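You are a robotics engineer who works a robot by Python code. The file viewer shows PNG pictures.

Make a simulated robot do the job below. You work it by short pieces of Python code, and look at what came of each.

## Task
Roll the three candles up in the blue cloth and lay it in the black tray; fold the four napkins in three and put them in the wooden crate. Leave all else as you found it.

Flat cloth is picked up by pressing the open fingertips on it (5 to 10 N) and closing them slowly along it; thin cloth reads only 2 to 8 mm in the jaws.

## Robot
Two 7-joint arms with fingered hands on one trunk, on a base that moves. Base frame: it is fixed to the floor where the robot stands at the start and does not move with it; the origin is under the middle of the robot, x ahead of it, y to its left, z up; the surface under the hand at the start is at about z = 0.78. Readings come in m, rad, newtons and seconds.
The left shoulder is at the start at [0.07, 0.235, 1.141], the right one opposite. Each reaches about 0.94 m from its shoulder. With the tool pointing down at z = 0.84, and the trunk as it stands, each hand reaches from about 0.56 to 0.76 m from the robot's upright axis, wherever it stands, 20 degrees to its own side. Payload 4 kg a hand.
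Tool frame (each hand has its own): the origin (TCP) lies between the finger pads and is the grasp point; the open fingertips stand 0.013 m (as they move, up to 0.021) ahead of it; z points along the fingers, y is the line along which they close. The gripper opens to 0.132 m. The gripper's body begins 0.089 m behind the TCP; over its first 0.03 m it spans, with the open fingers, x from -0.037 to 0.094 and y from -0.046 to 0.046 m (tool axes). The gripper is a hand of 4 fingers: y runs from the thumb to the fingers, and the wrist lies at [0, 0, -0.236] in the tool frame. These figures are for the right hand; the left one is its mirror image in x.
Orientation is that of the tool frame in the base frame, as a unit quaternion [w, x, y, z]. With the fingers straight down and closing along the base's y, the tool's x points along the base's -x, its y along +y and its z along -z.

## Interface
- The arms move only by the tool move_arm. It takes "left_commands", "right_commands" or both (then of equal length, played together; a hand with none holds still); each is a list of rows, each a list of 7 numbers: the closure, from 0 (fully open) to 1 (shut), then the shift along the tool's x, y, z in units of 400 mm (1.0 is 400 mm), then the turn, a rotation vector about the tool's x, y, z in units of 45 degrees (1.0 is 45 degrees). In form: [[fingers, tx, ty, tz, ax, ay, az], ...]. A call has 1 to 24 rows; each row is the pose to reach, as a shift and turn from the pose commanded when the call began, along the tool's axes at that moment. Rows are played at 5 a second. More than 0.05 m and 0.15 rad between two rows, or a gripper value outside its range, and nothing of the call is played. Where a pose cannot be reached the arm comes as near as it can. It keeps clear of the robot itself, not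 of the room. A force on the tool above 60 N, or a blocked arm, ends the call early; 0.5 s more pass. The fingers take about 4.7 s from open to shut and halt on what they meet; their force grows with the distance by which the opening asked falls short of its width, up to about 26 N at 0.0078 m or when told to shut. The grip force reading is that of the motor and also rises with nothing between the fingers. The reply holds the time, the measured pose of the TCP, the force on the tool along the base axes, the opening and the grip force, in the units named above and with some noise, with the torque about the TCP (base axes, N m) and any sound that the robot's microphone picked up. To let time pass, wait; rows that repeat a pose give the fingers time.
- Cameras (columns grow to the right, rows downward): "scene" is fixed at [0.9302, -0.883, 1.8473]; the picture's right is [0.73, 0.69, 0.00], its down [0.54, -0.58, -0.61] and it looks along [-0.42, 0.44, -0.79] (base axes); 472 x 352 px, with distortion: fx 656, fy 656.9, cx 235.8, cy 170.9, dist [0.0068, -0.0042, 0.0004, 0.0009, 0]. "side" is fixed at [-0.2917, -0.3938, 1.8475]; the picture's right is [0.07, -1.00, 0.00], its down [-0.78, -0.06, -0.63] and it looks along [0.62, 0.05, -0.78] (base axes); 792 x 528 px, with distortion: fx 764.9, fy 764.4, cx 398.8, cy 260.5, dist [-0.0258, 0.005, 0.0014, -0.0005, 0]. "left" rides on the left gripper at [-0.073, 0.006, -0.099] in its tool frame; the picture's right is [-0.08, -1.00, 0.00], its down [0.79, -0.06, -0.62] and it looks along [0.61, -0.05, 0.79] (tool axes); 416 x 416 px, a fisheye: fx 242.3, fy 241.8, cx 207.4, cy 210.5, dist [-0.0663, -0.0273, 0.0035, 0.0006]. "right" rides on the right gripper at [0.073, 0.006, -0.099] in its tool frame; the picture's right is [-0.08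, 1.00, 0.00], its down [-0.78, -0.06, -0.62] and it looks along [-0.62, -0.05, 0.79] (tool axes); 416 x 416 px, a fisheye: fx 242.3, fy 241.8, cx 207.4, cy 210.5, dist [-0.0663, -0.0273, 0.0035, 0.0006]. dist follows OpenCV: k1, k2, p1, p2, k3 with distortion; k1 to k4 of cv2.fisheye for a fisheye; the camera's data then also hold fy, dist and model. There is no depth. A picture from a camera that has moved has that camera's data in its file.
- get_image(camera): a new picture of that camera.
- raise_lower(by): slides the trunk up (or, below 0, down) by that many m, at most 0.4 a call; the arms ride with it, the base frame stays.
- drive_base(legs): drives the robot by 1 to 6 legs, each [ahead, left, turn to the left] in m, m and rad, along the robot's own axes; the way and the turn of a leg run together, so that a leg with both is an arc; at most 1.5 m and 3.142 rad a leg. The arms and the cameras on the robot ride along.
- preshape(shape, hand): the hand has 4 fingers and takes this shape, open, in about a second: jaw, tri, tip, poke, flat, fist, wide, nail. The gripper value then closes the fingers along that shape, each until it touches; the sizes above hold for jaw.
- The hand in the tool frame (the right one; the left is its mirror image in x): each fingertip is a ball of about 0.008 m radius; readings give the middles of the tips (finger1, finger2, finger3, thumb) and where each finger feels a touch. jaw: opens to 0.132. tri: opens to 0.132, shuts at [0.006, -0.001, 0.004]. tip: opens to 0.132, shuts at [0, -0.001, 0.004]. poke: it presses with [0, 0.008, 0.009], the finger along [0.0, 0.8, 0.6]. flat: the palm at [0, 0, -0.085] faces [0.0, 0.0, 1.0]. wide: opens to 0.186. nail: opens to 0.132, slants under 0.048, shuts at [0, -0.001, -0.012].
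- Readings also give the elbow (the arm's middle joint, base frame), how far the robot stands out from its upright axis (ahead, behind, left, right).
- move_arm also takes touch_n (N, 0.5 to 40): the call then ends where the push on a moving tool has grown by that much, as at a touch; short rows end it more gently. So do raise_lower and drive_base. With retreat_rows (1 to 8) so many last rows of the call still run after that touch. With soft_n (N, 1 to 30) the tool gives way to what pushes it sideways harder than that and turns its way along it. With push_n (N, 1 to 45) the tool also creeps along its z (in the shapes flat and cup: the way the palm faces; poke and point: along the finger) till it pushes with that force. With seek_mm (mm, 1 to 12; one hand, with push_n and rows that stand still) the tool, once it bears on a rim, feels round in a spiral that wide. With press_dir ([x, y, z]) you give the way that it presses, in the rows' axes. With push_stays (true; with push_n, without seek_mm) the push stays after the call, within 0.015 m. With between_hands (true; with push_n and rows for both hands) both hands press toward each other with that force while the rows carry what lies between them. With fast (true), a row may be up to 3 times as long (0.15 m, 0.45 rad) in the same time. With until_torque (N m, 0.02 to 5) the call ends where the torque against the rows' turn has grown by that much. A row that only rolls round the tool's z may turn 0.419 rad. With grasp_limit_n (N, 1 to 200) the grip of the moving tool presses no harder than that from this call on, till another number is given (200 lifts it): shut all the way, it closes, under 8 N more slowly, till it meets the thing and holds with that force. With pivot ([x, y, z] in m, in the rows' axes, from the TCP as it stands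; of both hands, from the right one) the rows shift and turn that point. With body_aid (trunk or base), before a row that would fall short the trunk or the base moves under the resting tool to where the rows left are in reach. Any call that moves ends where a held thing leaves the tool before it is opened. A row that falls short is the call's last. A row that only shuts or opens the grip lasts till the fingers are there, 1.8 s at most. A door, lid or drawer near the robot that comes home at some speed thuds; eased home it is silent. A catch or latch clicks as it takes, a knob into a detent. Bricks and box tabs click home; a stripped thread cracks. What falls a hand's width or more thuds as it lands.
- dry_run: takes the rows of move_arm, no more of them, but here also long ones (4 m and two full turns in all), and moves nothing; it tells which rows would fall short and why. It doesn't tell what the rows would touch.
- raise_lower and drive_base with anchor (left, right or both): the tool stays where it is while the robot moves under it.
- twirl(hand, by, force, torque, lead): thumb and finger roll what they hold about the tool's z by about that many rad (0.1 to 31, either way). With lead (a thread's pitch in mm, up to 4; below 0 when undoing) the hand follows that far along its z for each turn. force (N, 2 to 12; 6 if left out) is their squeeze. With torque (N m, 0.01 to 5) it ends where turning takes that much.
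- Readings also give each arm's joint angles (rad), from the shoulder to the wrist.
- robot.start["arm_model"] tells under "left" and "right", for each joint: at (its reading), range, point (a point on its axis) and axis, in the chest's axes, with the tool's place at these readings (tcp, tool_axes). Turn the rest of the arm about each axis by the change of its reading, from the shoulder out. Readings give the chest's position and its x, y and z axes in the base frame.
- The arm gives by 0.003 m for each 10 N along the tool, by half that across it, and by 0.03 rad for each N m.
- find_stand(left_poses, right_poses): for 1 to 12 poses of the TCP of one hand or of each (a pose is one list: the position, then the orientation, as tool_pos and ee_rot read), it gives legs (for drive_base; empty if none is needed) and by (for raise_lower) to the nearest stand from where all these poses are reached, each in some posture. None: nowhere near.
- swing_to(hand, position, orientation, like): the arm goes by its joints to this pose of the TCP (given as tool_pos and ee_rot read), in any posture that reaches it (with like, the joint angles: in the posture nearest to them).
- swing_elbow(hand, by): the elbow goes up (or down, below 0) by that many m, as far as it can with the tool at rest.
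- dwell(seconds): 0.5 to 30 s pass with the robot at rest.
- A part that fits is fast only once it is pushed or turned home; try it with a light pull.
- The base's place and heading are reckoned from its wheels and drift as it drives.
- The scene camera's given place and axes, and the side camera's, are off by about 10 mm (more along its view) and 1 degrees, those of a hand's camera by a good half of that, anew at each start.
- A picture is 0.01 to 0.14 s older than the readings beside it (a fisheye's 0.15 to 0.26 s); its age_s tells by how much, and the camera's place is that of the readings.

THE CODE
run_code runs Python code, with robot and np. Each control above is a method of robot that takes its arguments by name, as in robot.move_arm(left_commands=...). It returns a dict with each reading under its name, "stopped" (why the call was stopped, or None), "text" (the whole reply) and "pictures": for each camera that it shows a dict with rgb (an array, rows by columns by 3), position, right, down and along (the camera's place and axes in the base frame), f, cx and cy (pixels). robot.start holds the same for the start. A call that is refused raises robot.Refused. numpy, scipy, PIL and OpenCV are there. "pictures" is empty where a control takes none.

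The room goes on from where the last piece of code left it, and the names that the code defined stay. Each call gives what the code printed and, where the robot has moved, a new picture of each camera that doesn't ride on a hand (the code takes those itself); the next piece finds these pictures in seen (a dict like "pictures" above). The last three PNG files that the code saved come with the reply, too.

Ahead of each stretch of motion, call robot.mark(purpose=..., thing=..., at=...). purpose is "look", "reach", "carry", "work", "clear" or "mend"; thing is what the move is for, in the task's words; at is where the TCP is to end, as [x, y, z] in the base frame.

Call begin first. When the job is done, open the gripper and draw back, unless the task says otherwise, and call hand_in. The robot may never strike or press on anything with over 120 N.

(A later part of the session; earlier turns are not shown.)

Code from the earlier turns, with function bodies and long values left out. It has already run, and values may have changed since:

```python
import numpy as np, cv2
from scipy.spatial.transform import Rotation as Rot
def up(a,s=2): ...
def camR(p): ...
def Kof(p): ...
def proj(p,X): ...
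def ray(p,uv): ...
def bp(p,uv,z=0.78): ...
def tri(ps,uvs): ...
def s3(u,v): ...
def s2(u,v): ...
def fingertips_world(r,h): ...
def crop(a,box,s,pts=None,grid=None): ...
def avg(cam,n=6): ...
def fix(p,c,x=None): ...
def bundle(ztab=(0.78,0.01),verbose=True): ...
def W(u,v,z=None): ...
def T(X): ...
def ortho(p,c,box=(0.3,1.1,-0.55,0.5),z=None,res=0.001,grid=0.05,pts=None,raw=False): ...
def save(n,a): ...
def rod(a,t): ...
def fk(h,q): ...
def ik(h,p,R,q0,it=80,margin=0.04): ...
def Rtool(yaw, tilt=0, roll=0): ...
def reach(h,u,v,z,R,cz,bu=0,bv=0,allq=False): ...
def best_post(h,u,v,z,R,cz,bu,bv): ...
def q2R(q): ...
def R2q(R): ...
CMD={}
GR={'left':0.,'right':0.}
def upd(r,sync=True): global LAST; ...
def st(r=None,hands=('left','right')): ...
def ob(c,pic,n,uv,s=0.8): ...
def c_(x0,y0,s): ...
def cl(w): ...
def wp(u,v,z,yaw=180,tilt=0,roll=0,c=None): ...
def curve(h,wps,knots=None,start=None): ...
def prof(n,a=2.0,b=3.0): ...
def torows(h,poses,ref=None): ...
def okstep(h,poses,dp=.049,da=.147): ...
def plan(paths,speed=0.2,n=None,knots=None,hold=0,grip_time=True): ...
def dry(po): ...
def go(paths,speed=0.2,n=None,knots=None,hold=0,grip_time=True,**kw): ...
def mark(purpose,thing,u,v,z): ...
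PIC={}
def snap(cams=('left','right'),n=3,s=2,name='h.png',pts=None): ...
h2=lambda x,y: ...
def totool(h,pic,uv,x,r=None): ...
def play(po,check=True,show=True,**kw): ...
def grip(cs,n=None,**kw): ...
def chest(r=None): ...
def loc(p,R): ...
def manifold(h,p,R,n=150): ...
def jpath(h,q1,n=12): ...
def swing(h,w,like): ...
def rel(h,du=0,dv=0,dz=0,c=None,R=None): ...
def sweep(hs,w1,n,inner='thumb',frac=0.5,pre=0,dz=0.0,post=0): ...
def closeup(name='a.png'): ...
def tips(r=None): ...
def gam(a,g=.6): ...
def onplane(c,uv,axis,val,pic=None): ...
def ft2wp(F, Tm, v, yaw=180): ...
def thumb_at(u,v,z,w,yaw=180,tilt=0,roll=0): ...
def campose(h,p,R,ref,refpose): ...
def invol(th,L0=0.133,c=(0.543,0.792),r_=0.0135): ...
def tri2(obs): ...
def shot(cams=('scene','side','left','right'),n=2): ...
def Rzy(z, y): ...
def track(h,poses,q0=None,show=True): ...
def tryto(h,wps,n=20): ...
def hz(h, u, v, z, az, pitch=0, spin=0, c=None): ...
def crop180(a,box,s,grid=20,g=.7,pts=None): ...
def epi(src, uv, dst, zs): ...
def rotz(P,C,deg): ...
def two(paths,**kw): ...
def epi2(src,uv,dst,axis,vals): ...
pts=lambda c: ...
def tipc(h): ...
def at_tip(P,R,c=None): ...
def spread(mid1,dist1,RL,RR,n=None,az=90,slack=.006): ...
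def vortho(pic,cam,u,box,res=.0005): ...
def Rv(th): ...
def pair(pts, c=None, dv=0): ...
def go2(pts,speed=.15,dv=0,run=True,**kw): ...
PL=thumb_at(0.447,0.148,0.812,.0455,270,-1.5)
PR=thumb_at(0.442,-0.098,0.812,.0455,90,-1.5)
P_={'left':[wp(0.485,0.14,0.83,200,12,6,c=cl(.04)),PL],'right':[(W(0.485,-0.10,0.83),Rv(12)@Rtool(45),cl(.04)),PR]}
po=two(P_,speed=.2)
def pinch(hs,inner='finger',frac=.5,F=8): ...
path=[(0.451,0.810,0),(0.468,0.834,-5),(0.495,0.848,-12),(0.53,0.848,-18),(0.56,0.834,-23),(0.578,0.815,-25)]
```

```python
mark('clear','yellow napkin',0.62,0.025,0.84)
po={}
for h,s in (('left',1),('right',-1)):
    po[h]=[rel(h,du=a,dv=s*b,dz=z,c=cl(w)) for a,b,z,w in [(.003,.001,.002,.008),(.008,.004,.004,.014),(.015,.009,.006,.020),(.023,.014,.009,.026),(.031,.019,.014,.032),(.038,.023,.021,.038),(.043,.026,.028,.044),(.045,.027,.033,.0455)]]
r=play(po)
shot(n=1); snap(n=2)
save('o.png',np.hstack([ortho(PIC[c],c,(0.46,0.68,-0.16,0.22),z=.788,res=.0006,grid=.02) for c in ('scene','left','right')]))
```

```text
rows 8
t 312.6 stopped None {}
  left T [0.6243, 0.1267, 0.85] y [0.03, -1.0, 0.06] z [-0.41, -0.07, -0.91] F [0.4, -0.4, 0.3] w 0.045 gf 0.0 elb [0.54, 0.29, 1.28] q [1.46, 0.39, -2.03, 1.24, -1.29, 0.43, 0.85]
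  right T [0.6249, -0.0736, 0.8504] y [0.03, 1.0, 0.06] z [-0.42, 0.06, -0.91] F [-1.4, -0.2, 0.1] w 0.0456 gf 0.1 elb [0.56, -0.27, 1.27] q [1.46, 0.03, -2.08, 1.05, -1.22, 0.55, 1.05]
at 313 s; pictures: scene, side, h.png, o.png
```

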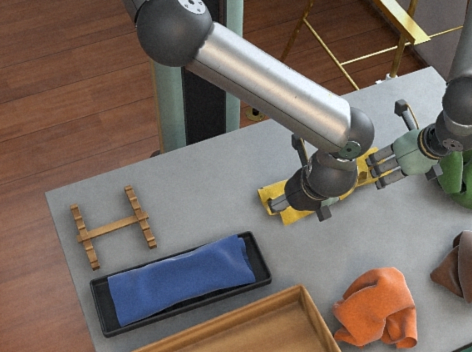

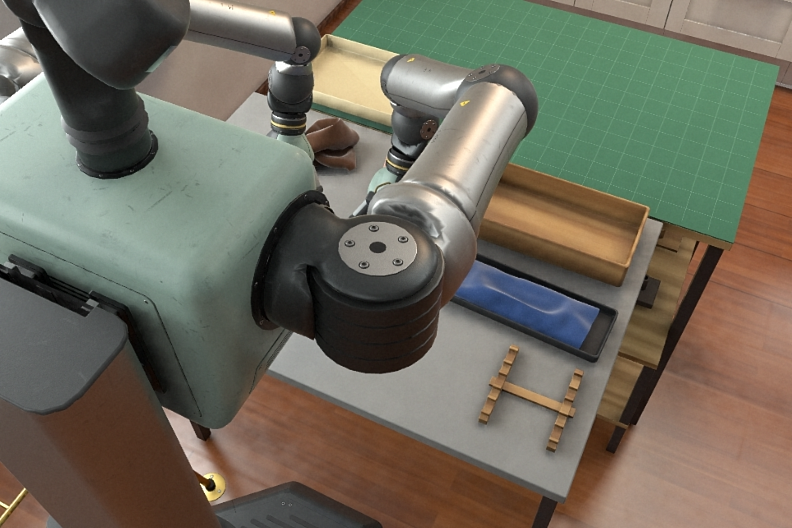

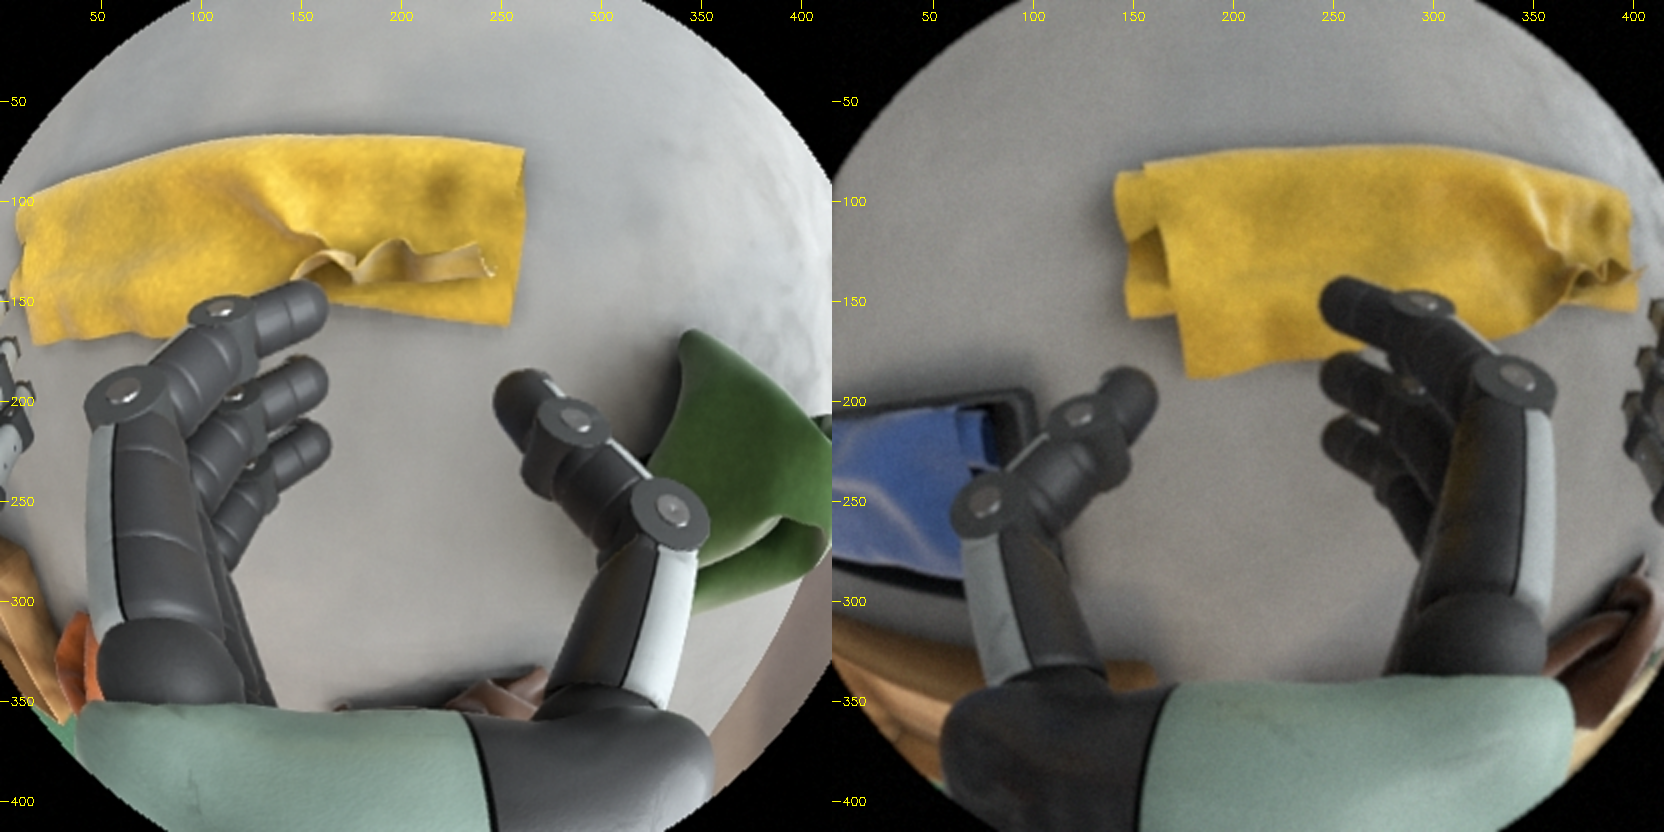

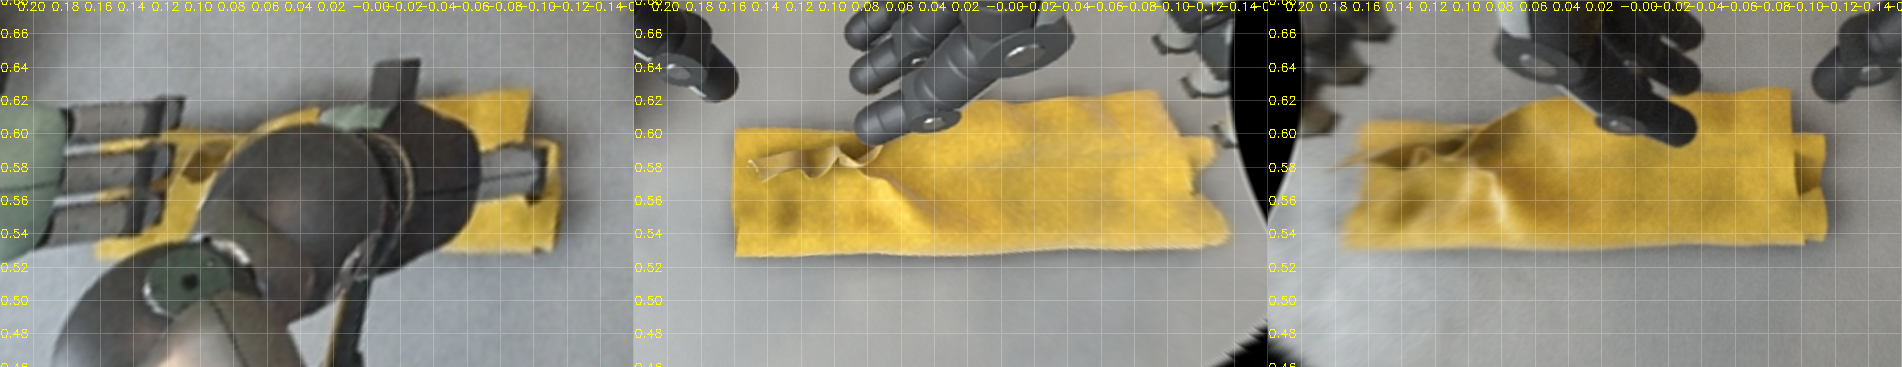

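```python
Lp=PIC['left']; Rp=PIC['right']
print(tri2([(Lp,'left',(246,136)),(Rp,'right',(405,134))]),tri2([(Lp,'left',(198,119)),(Rp,'right',(378,131))]))
mark('mend','yellow napkin',0.58,0.135,0.81)
P_={'left':[wp(0.60,0.133,0.86,225,-5,0),wp(0.58,0.135,0.85,180,0,0,c=cl(.036))],'right':[wp(0.61,-0.09,0.90,120,0,-20),hz('right',0.58,-0.10,0.975,85,15,c=cl(.035))]}
po=two(P_,speed=.2)
r=play(po)
shot(n=2)
save('a.png',np.hstack([gam(crop(PIC['left']['rgb'],(110,60,300,250),5,grid=20),1.0),gam(crop(PIC['scene']['rgb'],(330,110,425,205),10,grid=20),1.0)]))
```

```text
(array([0.5838, 0.1484, 0.8101]), [0.0009, 0.0009]) (array([0.5787, 0.1127, 0.7931]), [0.0044, 0.0044])
rows 21 True
left err 0.0001 margin 0.17 q [ 1.64  0.57 -2.24  1.93 -0.96 -0.15 -0.29] elb [0.52 0.36 1.33]
right err 0.0002 margin 0.26 q [ 1.39  0.99 -2.26  1.92  0.26  0.48 -0.58] elb [ 0.42 -0.56  1.27]
rows 21
t 317.8 stopped None {}
  left T [0.5799, 0.1358, 0.8478] y [-1.0, -0.0, 0.0] z [-0.0, 0.01, -1.0] F [-0.1, 0.3, 0.4] w 0.0366 gf 0.1 elb [0.51, 0.36, 1.32] q [1.61, 0.6, -2.2, 1.92, -0.99, -0.17, -0.3]
  right T [0.5803, -0.0997, 0.9735] y [-1.0, 0.09, 0.0] z [0.08, 0.96, -0.26] F [-1.1, -0.0, 0.7] w 0.036 gf 0.0 elb [0.41, -0.57, 1.26] q [1.31, 1.02, -2.14, 1.93, 0.17, 0.48, -0.61]
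at 318 s; pictures: scene, side, a.png
```

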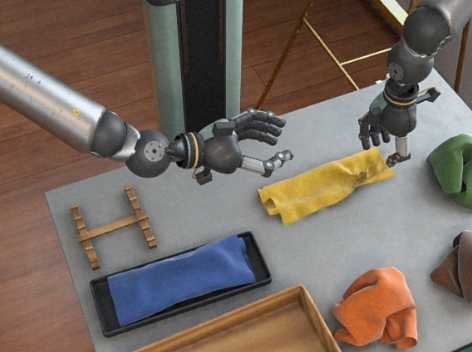

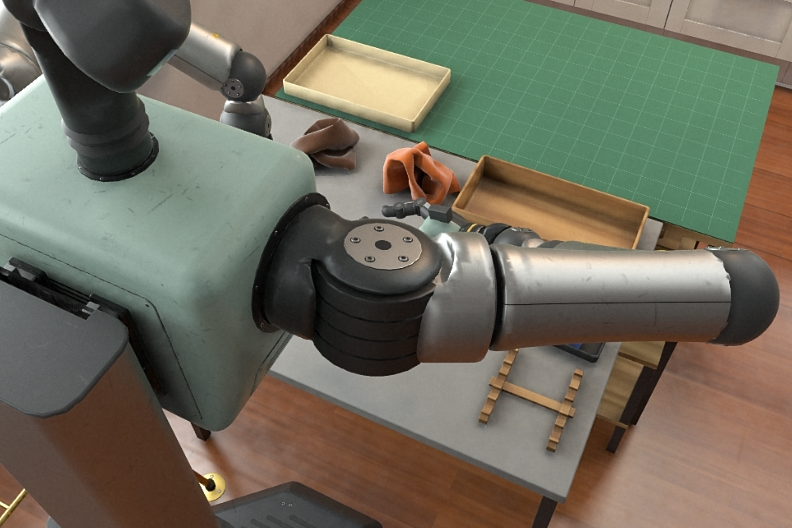

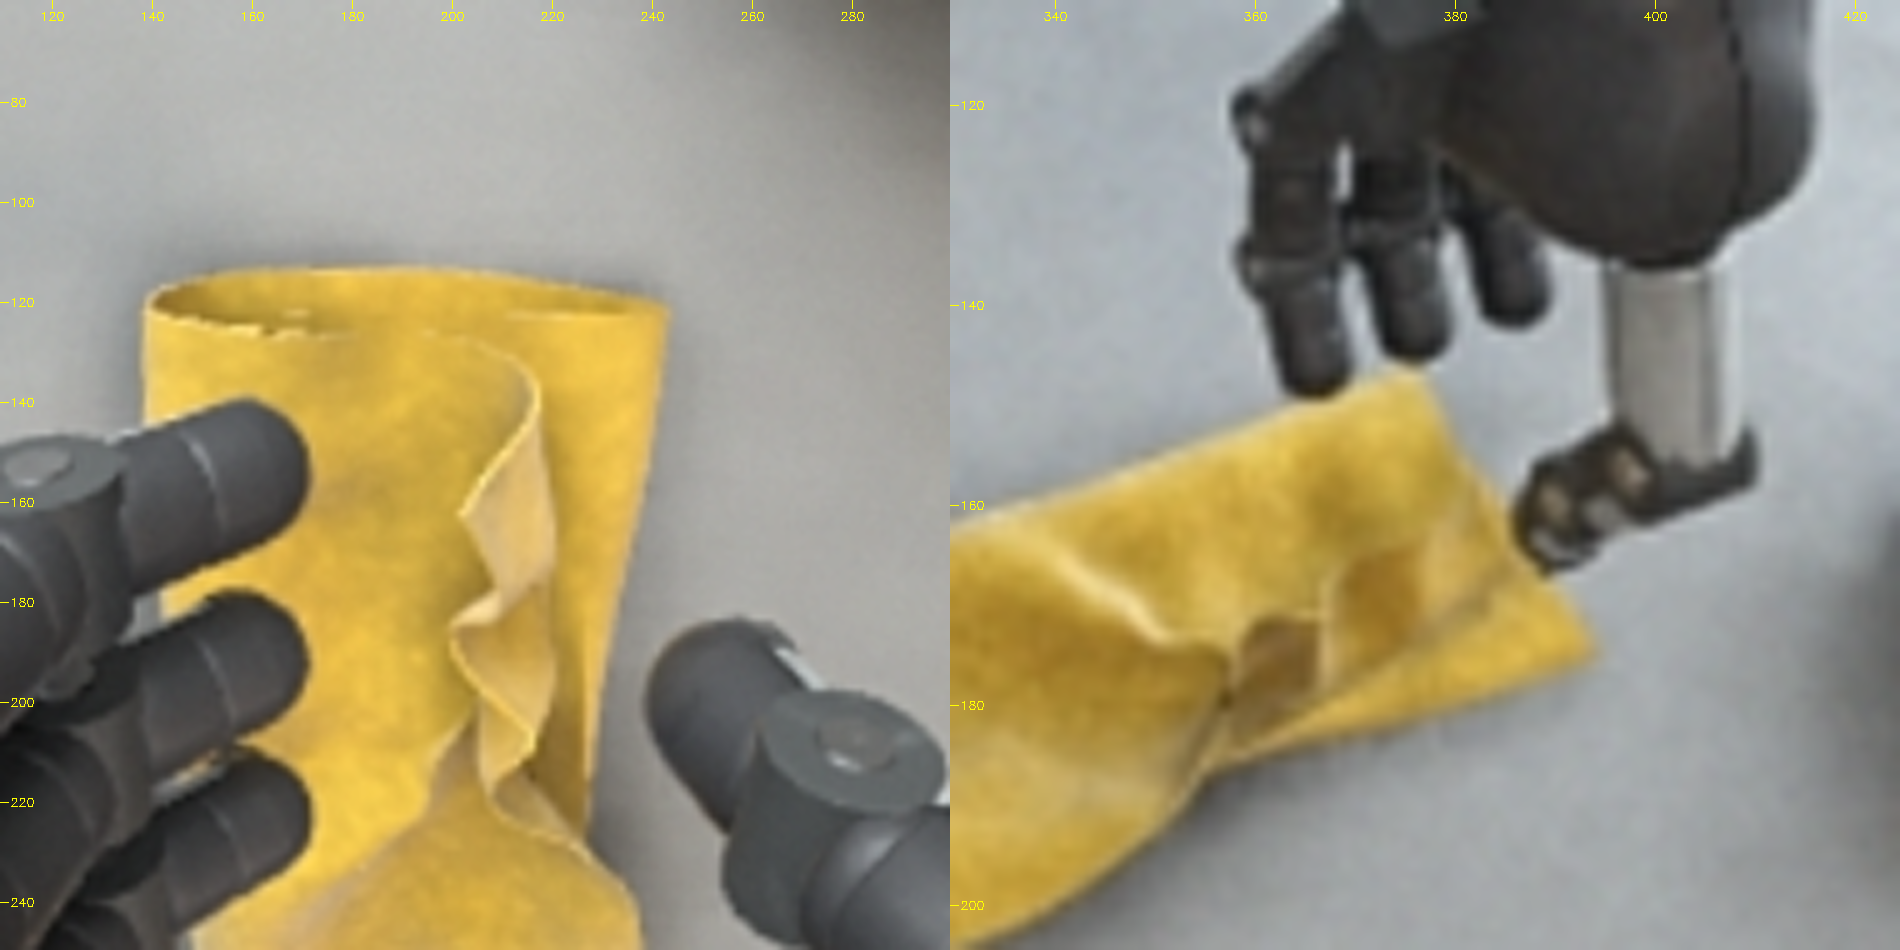

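```python
print(tri2([(Lp,'left',(246,136)),(PIC['left'],'left',(202,162))]),tri2([(PIC['scene'],'scene',(367,168)),(PIC['left'],'left',(200,186))]))
f,L,dc=curve('left',[wp(0.585,0.131,0.8045,180,0,0,c=cl(.030))])
po={'left':[f(t) for t in prof(5)]}
p,R,c=po['left'][-1]
po['left']+=[(p,R,cl(w)) for w in (.024,.018,.012,.006,0,0)]
r=play(po,grasp_limit_n=7)
shot(('left',),n=2)
save('a.png',gam(crop(PIC['left']['rgb'],(110,90,300,280),5,grid=20),1.0))
```

```text
(array([0.5812, 0.1462, 0.8223]), [0.0047, 0.0047]) (array([0.5757, 0.1119, 0.7985]), [0.0016, 0.0016])
rows 11
t 323.8 stopped None {}
  left T [0.584, 0.133, 0.8027] y [-1.0, -0.0, -0.0] z [0.0, 0.0, -1.0] F [-0.3, -0.1, -0.1] w 0.0 gf 6.4 elb [0.52, 0.35, 1.28] q [1.49, 0.57, -2.18, 1.82, -0.94, -0.22, -0.37]
at 324 s; pictures: scene, side, a.png
```

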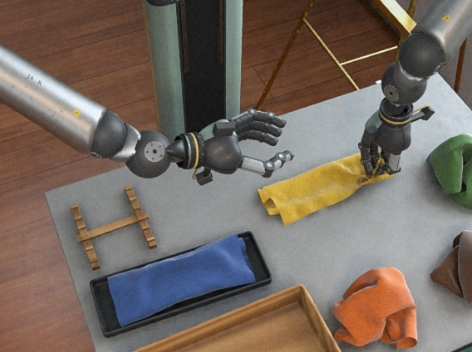

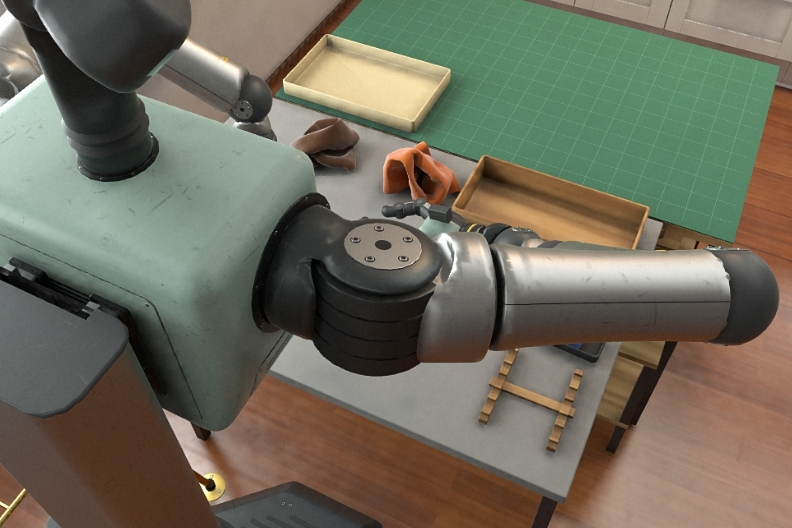

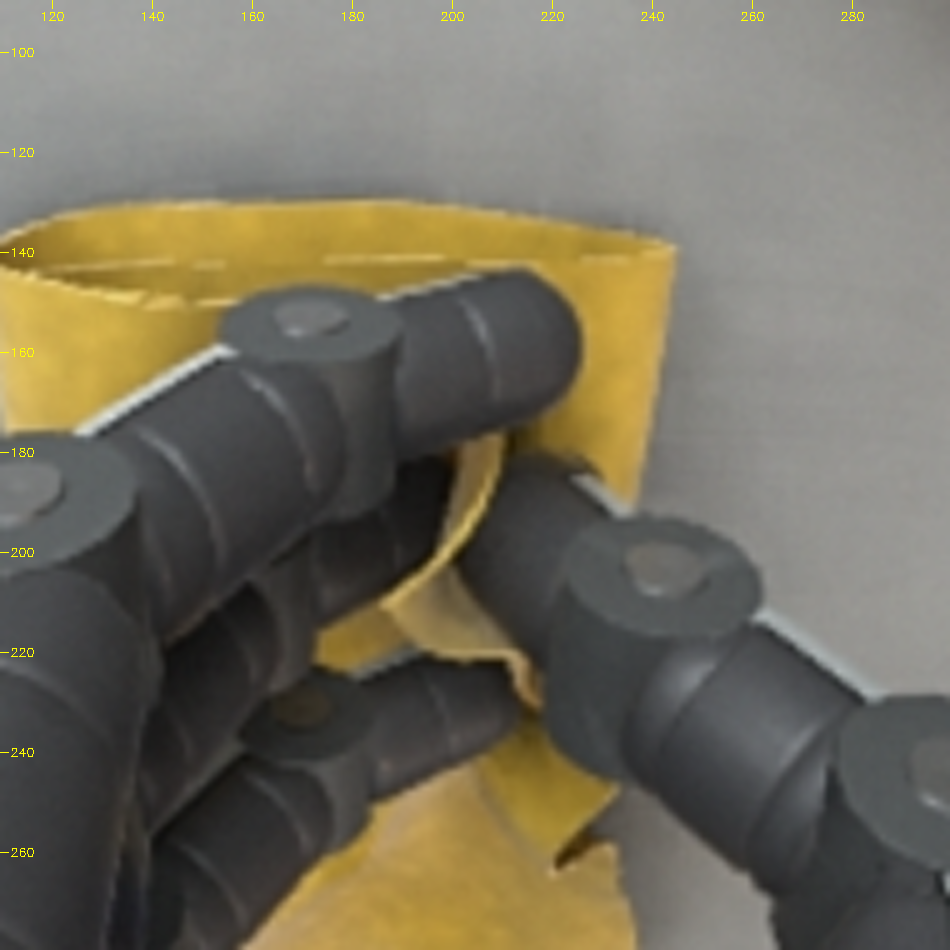

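```python
mark('mend','yellow napkin',0.60,0.09,1.21)
po=two({'left':[wp(0.59,0.135,0.95,180,0,0),wp(0.60,0.10,1.10,180,0,5),wp(0.60,0.09,1.21,180,0,10)]},speed=.2)
r=play(po)
def views(hold,boxR=(90,20,320,300),boxS=(290,0,450,220)):
    oth='left' if hold=='right' else 'right'
    shot(n=1); shot(n=1); shot(n=2)
    save('a.png',np.hstack([crop180(PIC[oth]['rgb'],boxR,3,g=.8),gam(crop(PIC[hold]['rgb'],(100,0,330,boxR[3]-boxR[1]),3,grid=20),.9)]))
    save('b.png',np.hstack([gam(crop(PIC['scene']['rgb'],boxS,4,grid=20),.8),gam(crop(PIC['side']['rgb'],(230,30,410,30+boxS[3]-boxS[1]),4,grid=20),.9)]))
views('left')
```

```text
rows 13 True
left err 0.0002 margin 0.08 q [ 2.21  0.71 -1.77  2.01 -1.39  0.58 -0.22] elb [0.44 0.39 1.49]
rows 13
t 326.9 stopped None {}
  left T [0.5985, 0.0903, 1.2079] y [-1.0, -0.0, -0.0] z [0.0, -0.17, -0.99] F [-0.2, 0.2, -0.6] w 0.0 gf 6.8 elb [0.42, 0.39, 1.52] q [2.37, 0.69, -1.97, 2.05, -1.22, 0.62, -0.18]
at 330 s; pictures: scene, side, a.png, b.png
```

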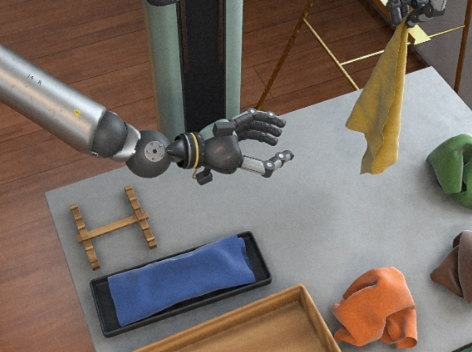

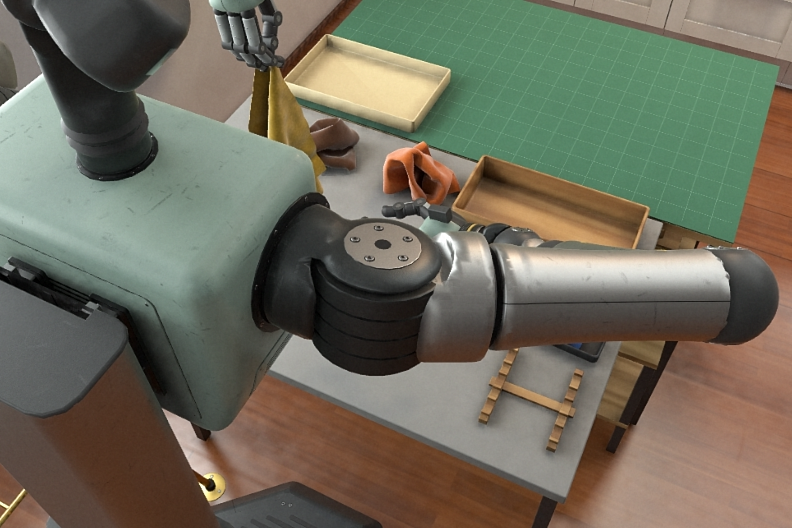

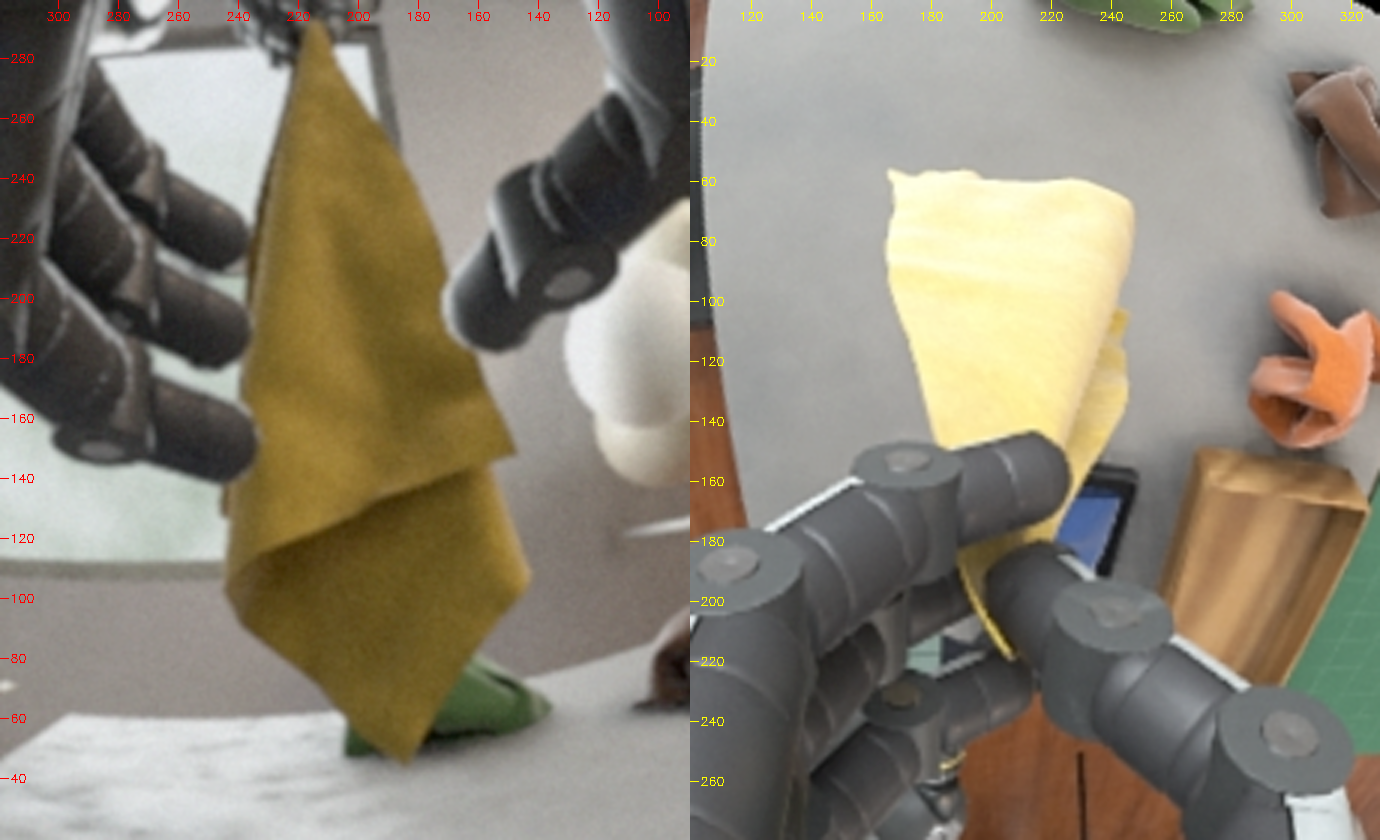

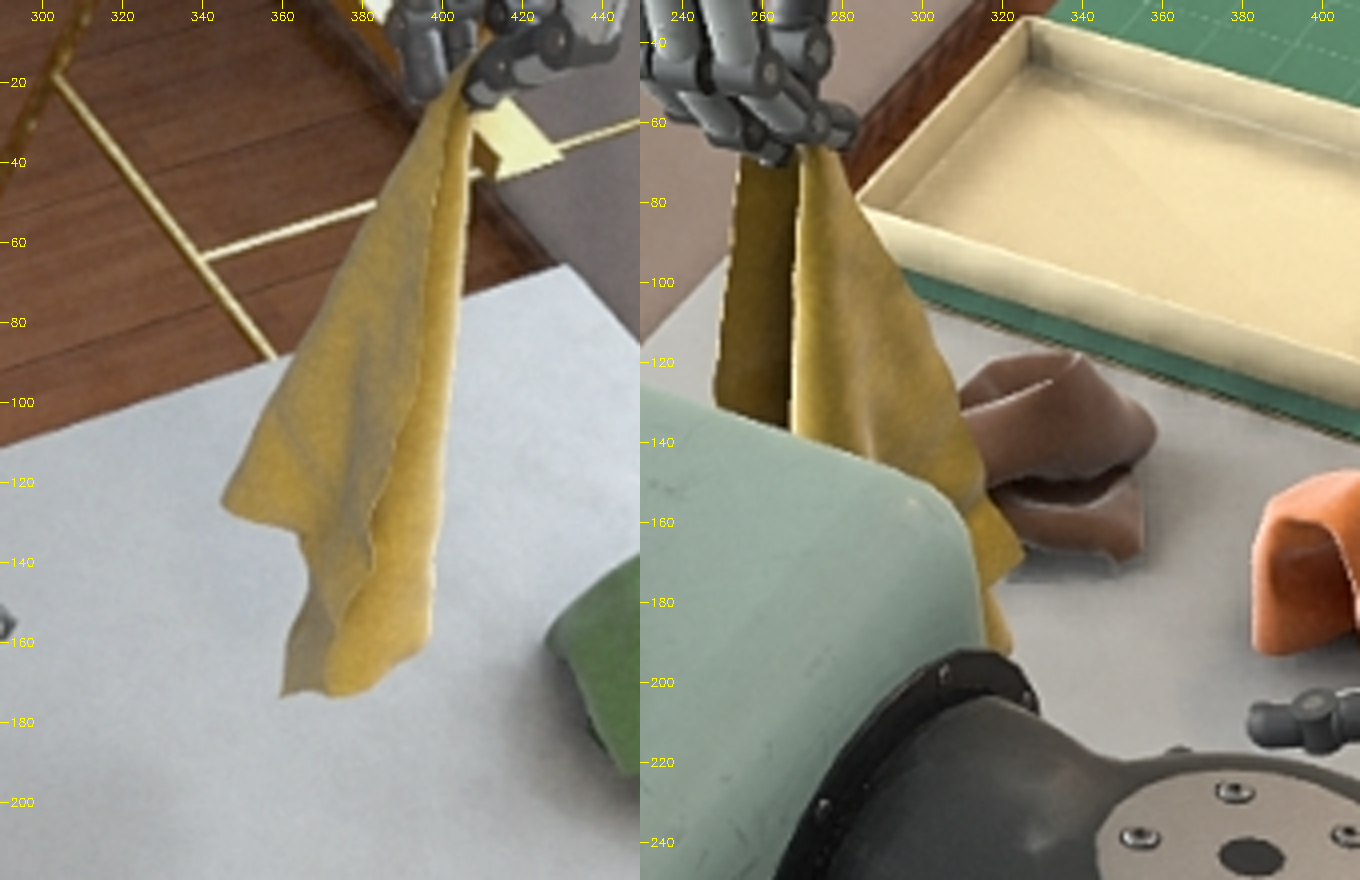

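```python
shot(n=3)
S=PIC['scene']; Lp=PIC['left']; Rp=PIC['right']; Sd=PIC['side']
print('corner',tri2([(S,'scene',(360,173.5)),(Sd,'side',(325,168)),(Rp,'right',(147.5,147))]))
print('up',tri2([(S,'scene',(375,155)),(Sd,'side',(316,153)),(Rp,'right',(158,167))]))
print('low',tri2([(S,'scene',(367,148)),(Rp,'right',(180,138))]),tri2([(S,'scene',(364,133)),(Rp,'right',(208,127))]))
print(tipc('left'))
save('a.png',np.hstack([crop180(Rp['rgb'],(130,100,250,220),6,g=.7),gam(crop(S['rgb'],(330,100,410,190),8,grid=20),.8)]))
```

```text
corner (array([0.6595, 0.0331, 0.9523]), [0.021, 0.0179, 0.0052])
up (array([0.6568, 0.0528, 0.9827]), [0.0141, 0.0122, 0.0034])
low (array([0.6243, 0.0511, 0.9513]), [0.002, 0.002]) (array([0.5904, 0.0667, 0.9438]), [0.0009, 0.0009])
[0.6        0.08913176 1.20507596]
at 330 s; pictures: a.png
```

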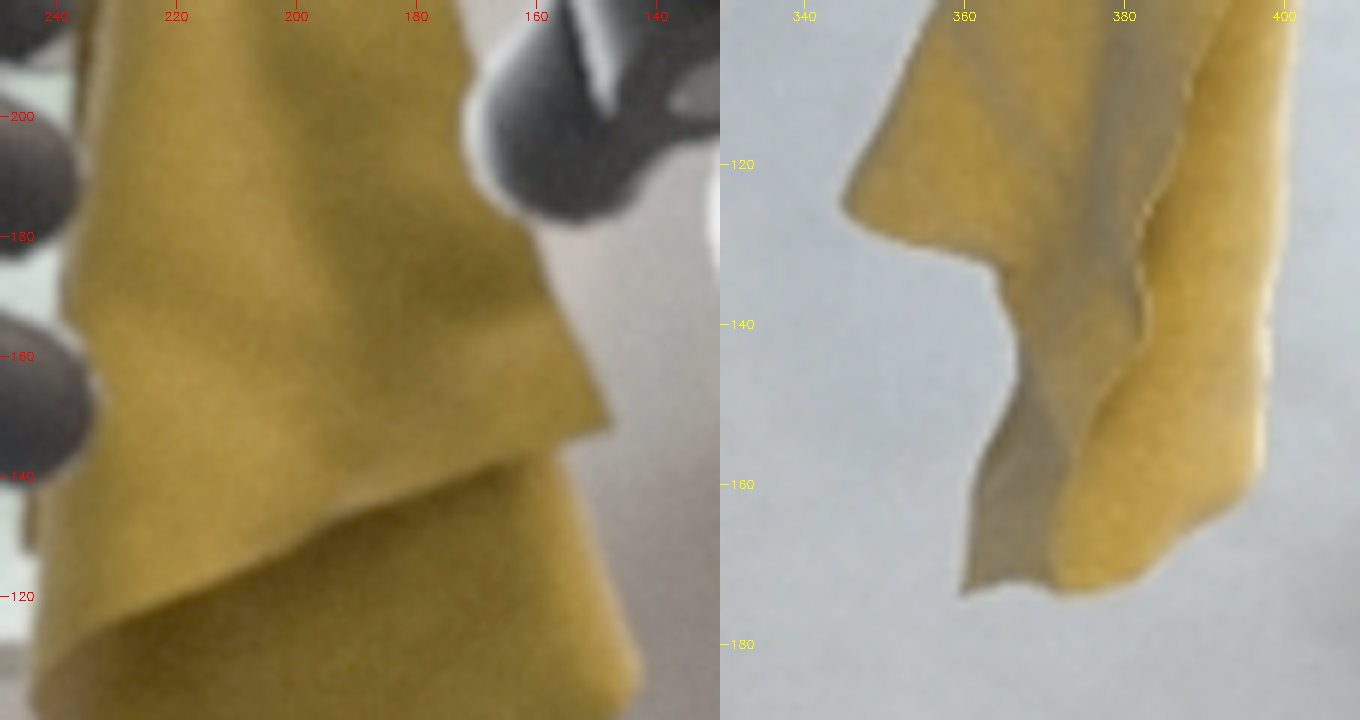

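```python
C,e=tri2([(Sd,'side',(325,168)),(Rp,'right',(147.5,147))]); print(C,e,proj(fix(S,'scene'),np.array([W(*C)])))
Up,e=tri2([(Sd,'side',(316,153)),(Rp,'right',(158,167))]); print(Up,e)
G=tipc('left'); print(np.linalg.norm(C-G))
Lo=np.array([0.6243,0.0511,0.9513])
C2=rotz(C,G,-65); print(C2,rotz(Lo,G,-65),rotz(Up,G,-65))
```

```text
[0.6613 0.0503 0.9575] [0.0021, 0.0021] [[377.82068271 160.1798638 ]]
[0.6578 0.0643 0.9871] [0.0004, 0.0004]
0.2579911860841574
[0.59071297 0.01716408 0.9575    ] [0.57580114 0.05103556 0.9513    ] [0.60192212 0.02625281 0.9871    ]
at 330 s; pictures: none, as the robot has not moved
```

```python
def Rz(d): return Rot.from_euler('z',d,degrees=True).as_matrix()
C2=rotz(C,G,-80); print(C2)
mark('reach','yellow napkin',C2[0],C2[1]+.01,0.975)
po=two({'left':[at_tip(G,Rz(-80)@CMD['left'][1])],'right':[hz('right',C2[0]+.004,C2[1]-.035,0.972,92,0,c=cl(.033))]},speed=.15)
r=play(po)
views('left')
```

```text
[0.57240282 0.02201998 0.9575    ]
rows 18 True
left err 0.0002 margin 0.25 q [ 2.45  0.42 -2.19  1.85 -1.19  0.87 -1.67] elb [0.44 0.31 1.57]
right err 0.0001 margin 0.43 q [ 1.08  0.74 -2.02  1.68  0.39  0.67 -0.56] elb [ 0.45 -0.5   1.19]
rows 18
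t 333.7 stopped None {}
  left T [0.5998, 0.0904, 1.2082] y [-0.18, 0.98, 0.0] z [-0.17, -0.03, -0.98] F [-0.1, 0.1, 0.1] w 0.0 gf 7.6 elb [0.43, 0.31, 1.57] q [2.45, 0.44, -2.18, 1.87, -1.2, 0.86, -1.66]
  right T [0.5761, -0.0118, 0.9696] y [-1.0, -0.04, 0.0] z [-0.04, 1.0, 0.0] F [-1.3, 0.0, 1.1] w 0.0341 gf 0.0 elb [0.45, -0.5, 1.19] q [1.09, 0.74, -2.03, 1.68, 0.39, 0.66, -0.56]
at 334 s; pictures: scene, side, a.png, b.png
```

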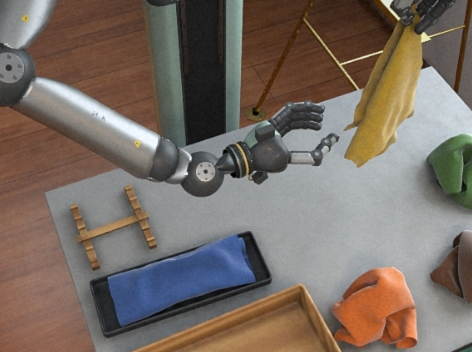

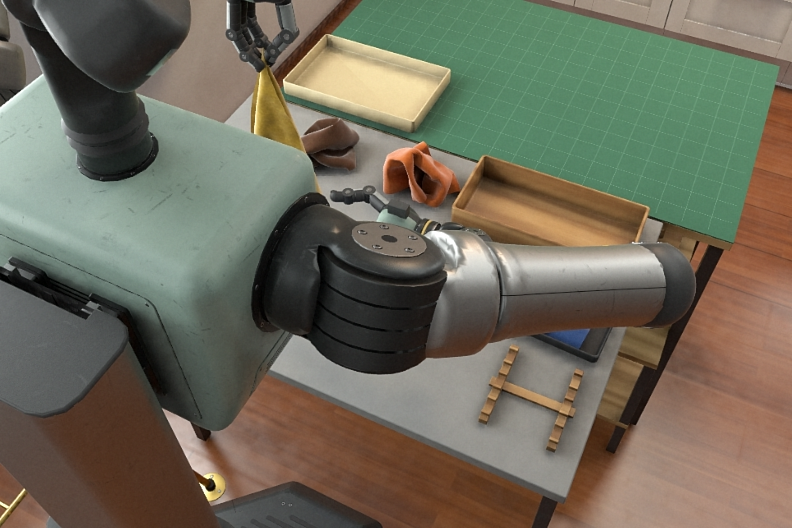

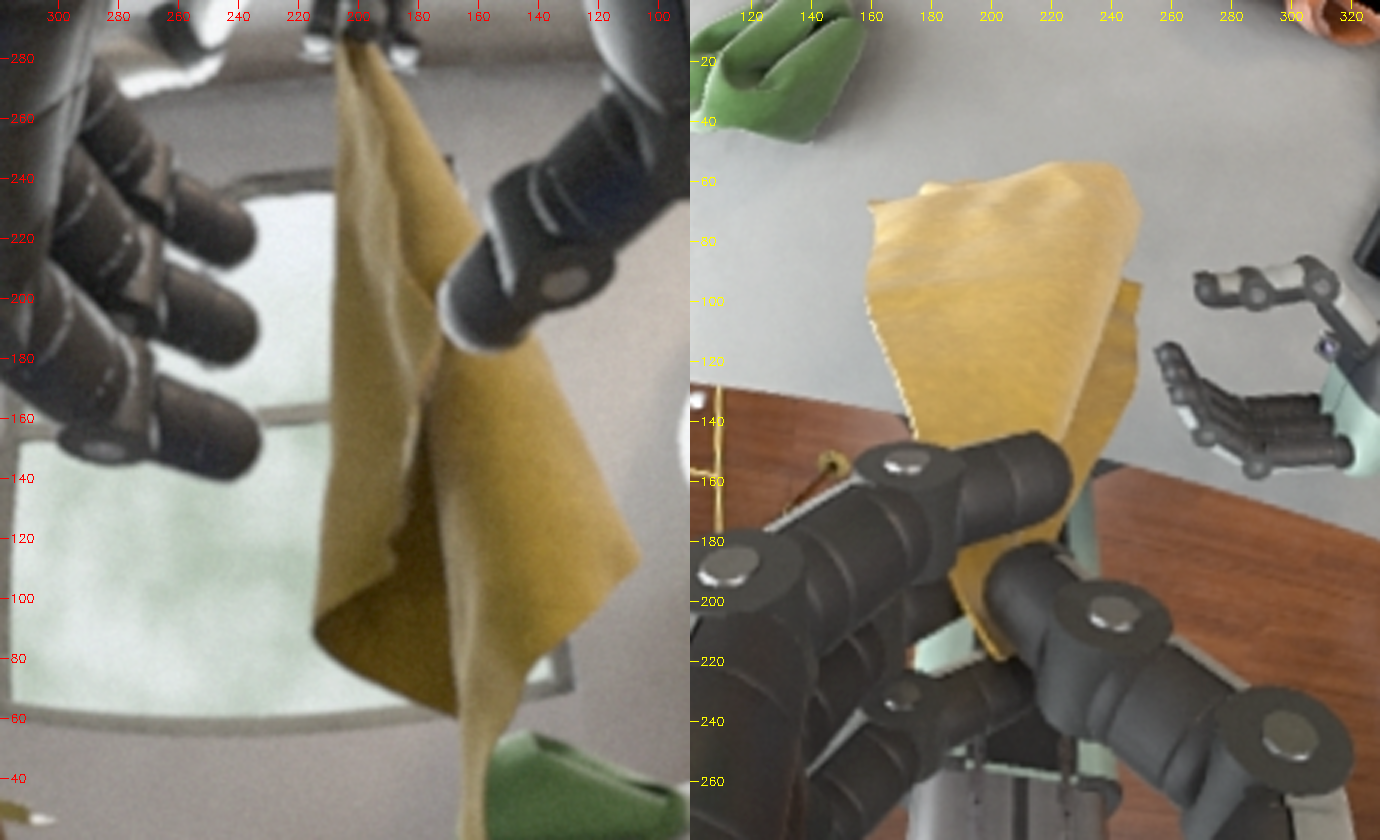

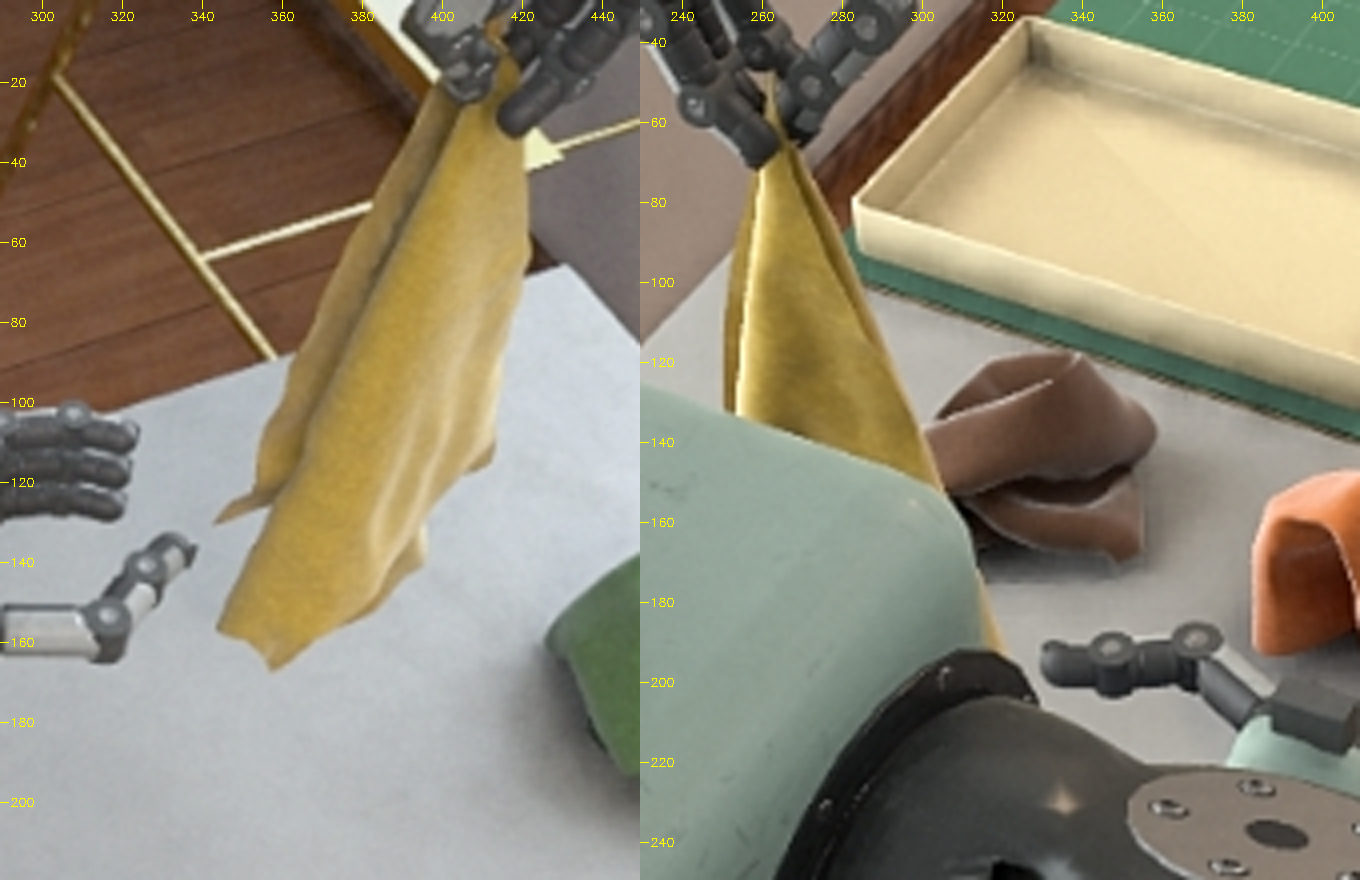

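```python
shot(n=3)
S=PIC['scene']; Lp=PIC['left']; Rp=PIC['right']; Sd=PIC['side']
C,e=tri2([(S,'scene',(343,130.5)),(Lp,'left',(250,94))]); print(C,e,proj(fix(Rp,'right'),np.array([W(*C)])))
for nm,a,b in [('up1',(353,122),(184,145)),('up2',(355,108),(178,172)),('fold',(366,108),(175,165)),('fold2',(350,145),(165,85))]:
    print(nm,tri2([(S,'scene',a),(Rp,'right',b)]))
pts=proj(fix(Rp,'right'),np.array([W(*C)]))
save('a.png',np.hstack([crop180(Rp['rgb'],(140,80,250,210),7,g=.6,pts=pts),gam(crop(Lp['rgb'],(200,50,310,180),7,grid=20),1.3)]))
```

```text
[0.5851 0.0262 0.9607] [0.0034, 0.0034] [[186.12022778 155.12542427]]
up1 (array([0.5821, 0.0479, 0.9656]), [0.0066, 0.0066])
up2 (array([0.584 , 0.0499, 0.9937]), [0.0141, 0.0141])
fold (array([0.5896, 0.0673, 0.9944]), [0.0122, 0.0122])
fold2 (array([0.591 , 0.0436, 0.9158]), [0.0044, 0.0044])
at 334 s; pictures: a.png
```

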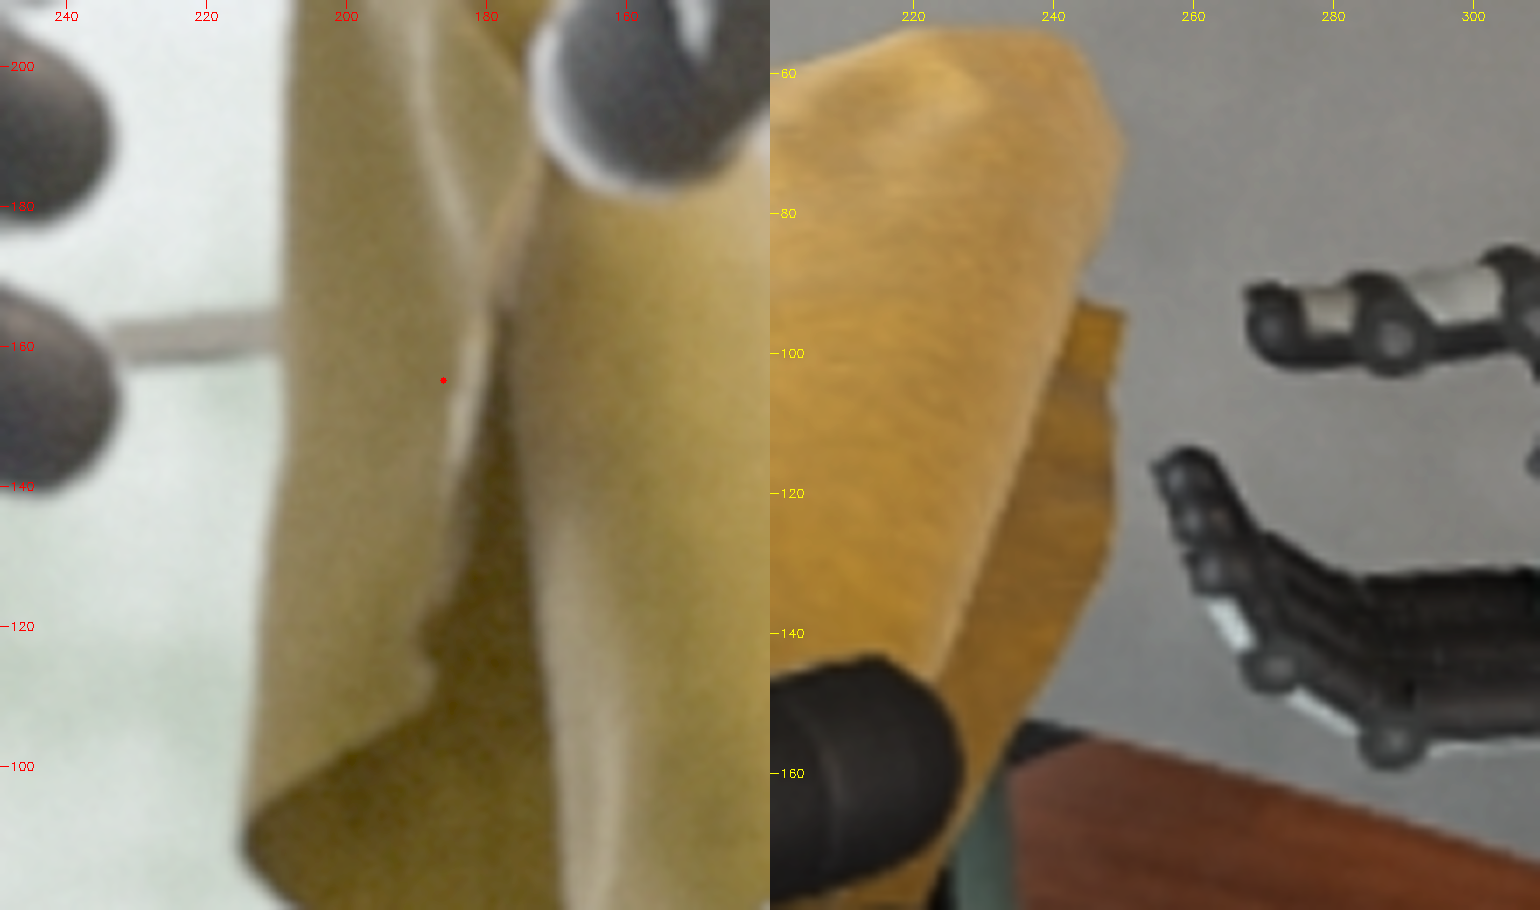

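```python
def take(h,w,w0=.024,n=5):
    f,L,dc=curve(h,[(w[0],w[1],cl(w0))]); po={h:[f(t) for t in prof(n)]}
    p,R,c=po[h][-1]; po[h]+=[(p,R,cl(x)) for x in list(np.arange(w0-.006,0.001,-.006))+[0,0]]
    return play(po,grasp_limit_n=7)
r=take('right',hz('right',0.588,0.0375,0.974,92,0))
shot(n=2)
save('a.png',np.hstack([crop180(PIC['right']['rgb'],(130,100,290,260),5,g=.7),gam(crop(PIC['left']['rgb'],(150,30,310,190),5,grid=20),1.1),gam(crop(PIC['scene']['rgb'],(310,70,410,170),8,grid=20),.8)]))
```

```text
rows 10
t 339.5 stopped None {}
  right T [0.5878, 0.0388, 0.9718] y [-1.0, -0.03, -0.0] z [-0.03, 1.0, -0.0] F [-1.4, 0.3, 1.1] w 0.0 gf 7.5 elb [0.47, -0.47, 1.17] q [1.07, 0.62, -1.98, 1.63, 0.37, 0.6, -0.55]
at 340 s; pictures: scene, side
```

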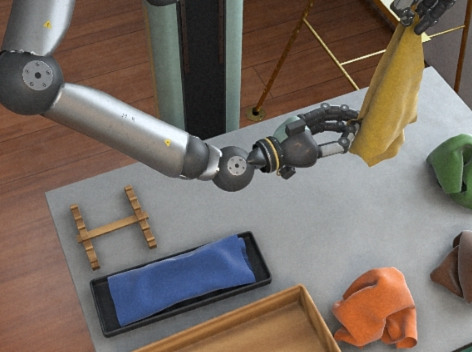

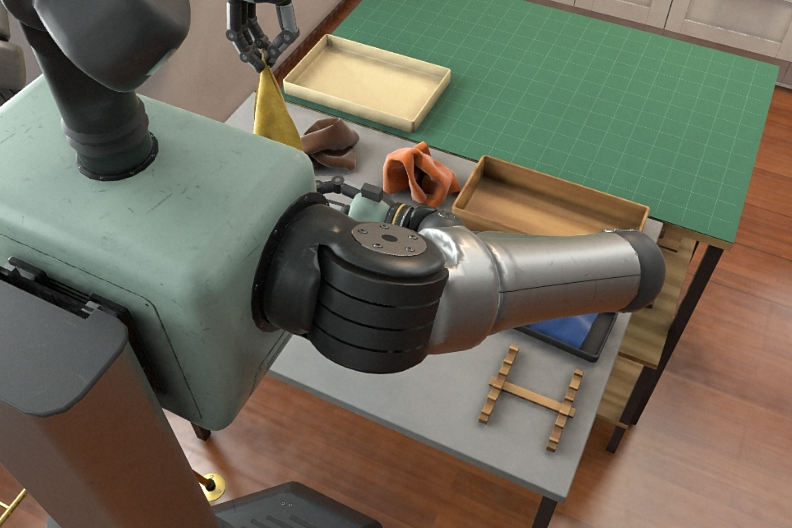

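```python
save('a.png',np.hstack([crop180(PIC['right']['rgb'],(130,100,290,260),5,g=.7),gam(crop(PIC['left']['rgb'],(150,30,310,190),5,grid=20),1.1)]))
print(np.linalg.norm(tipc('left')-tipc('right')))
```

```text
0.2360489849264973
at 340 s; pictures: a.png
```

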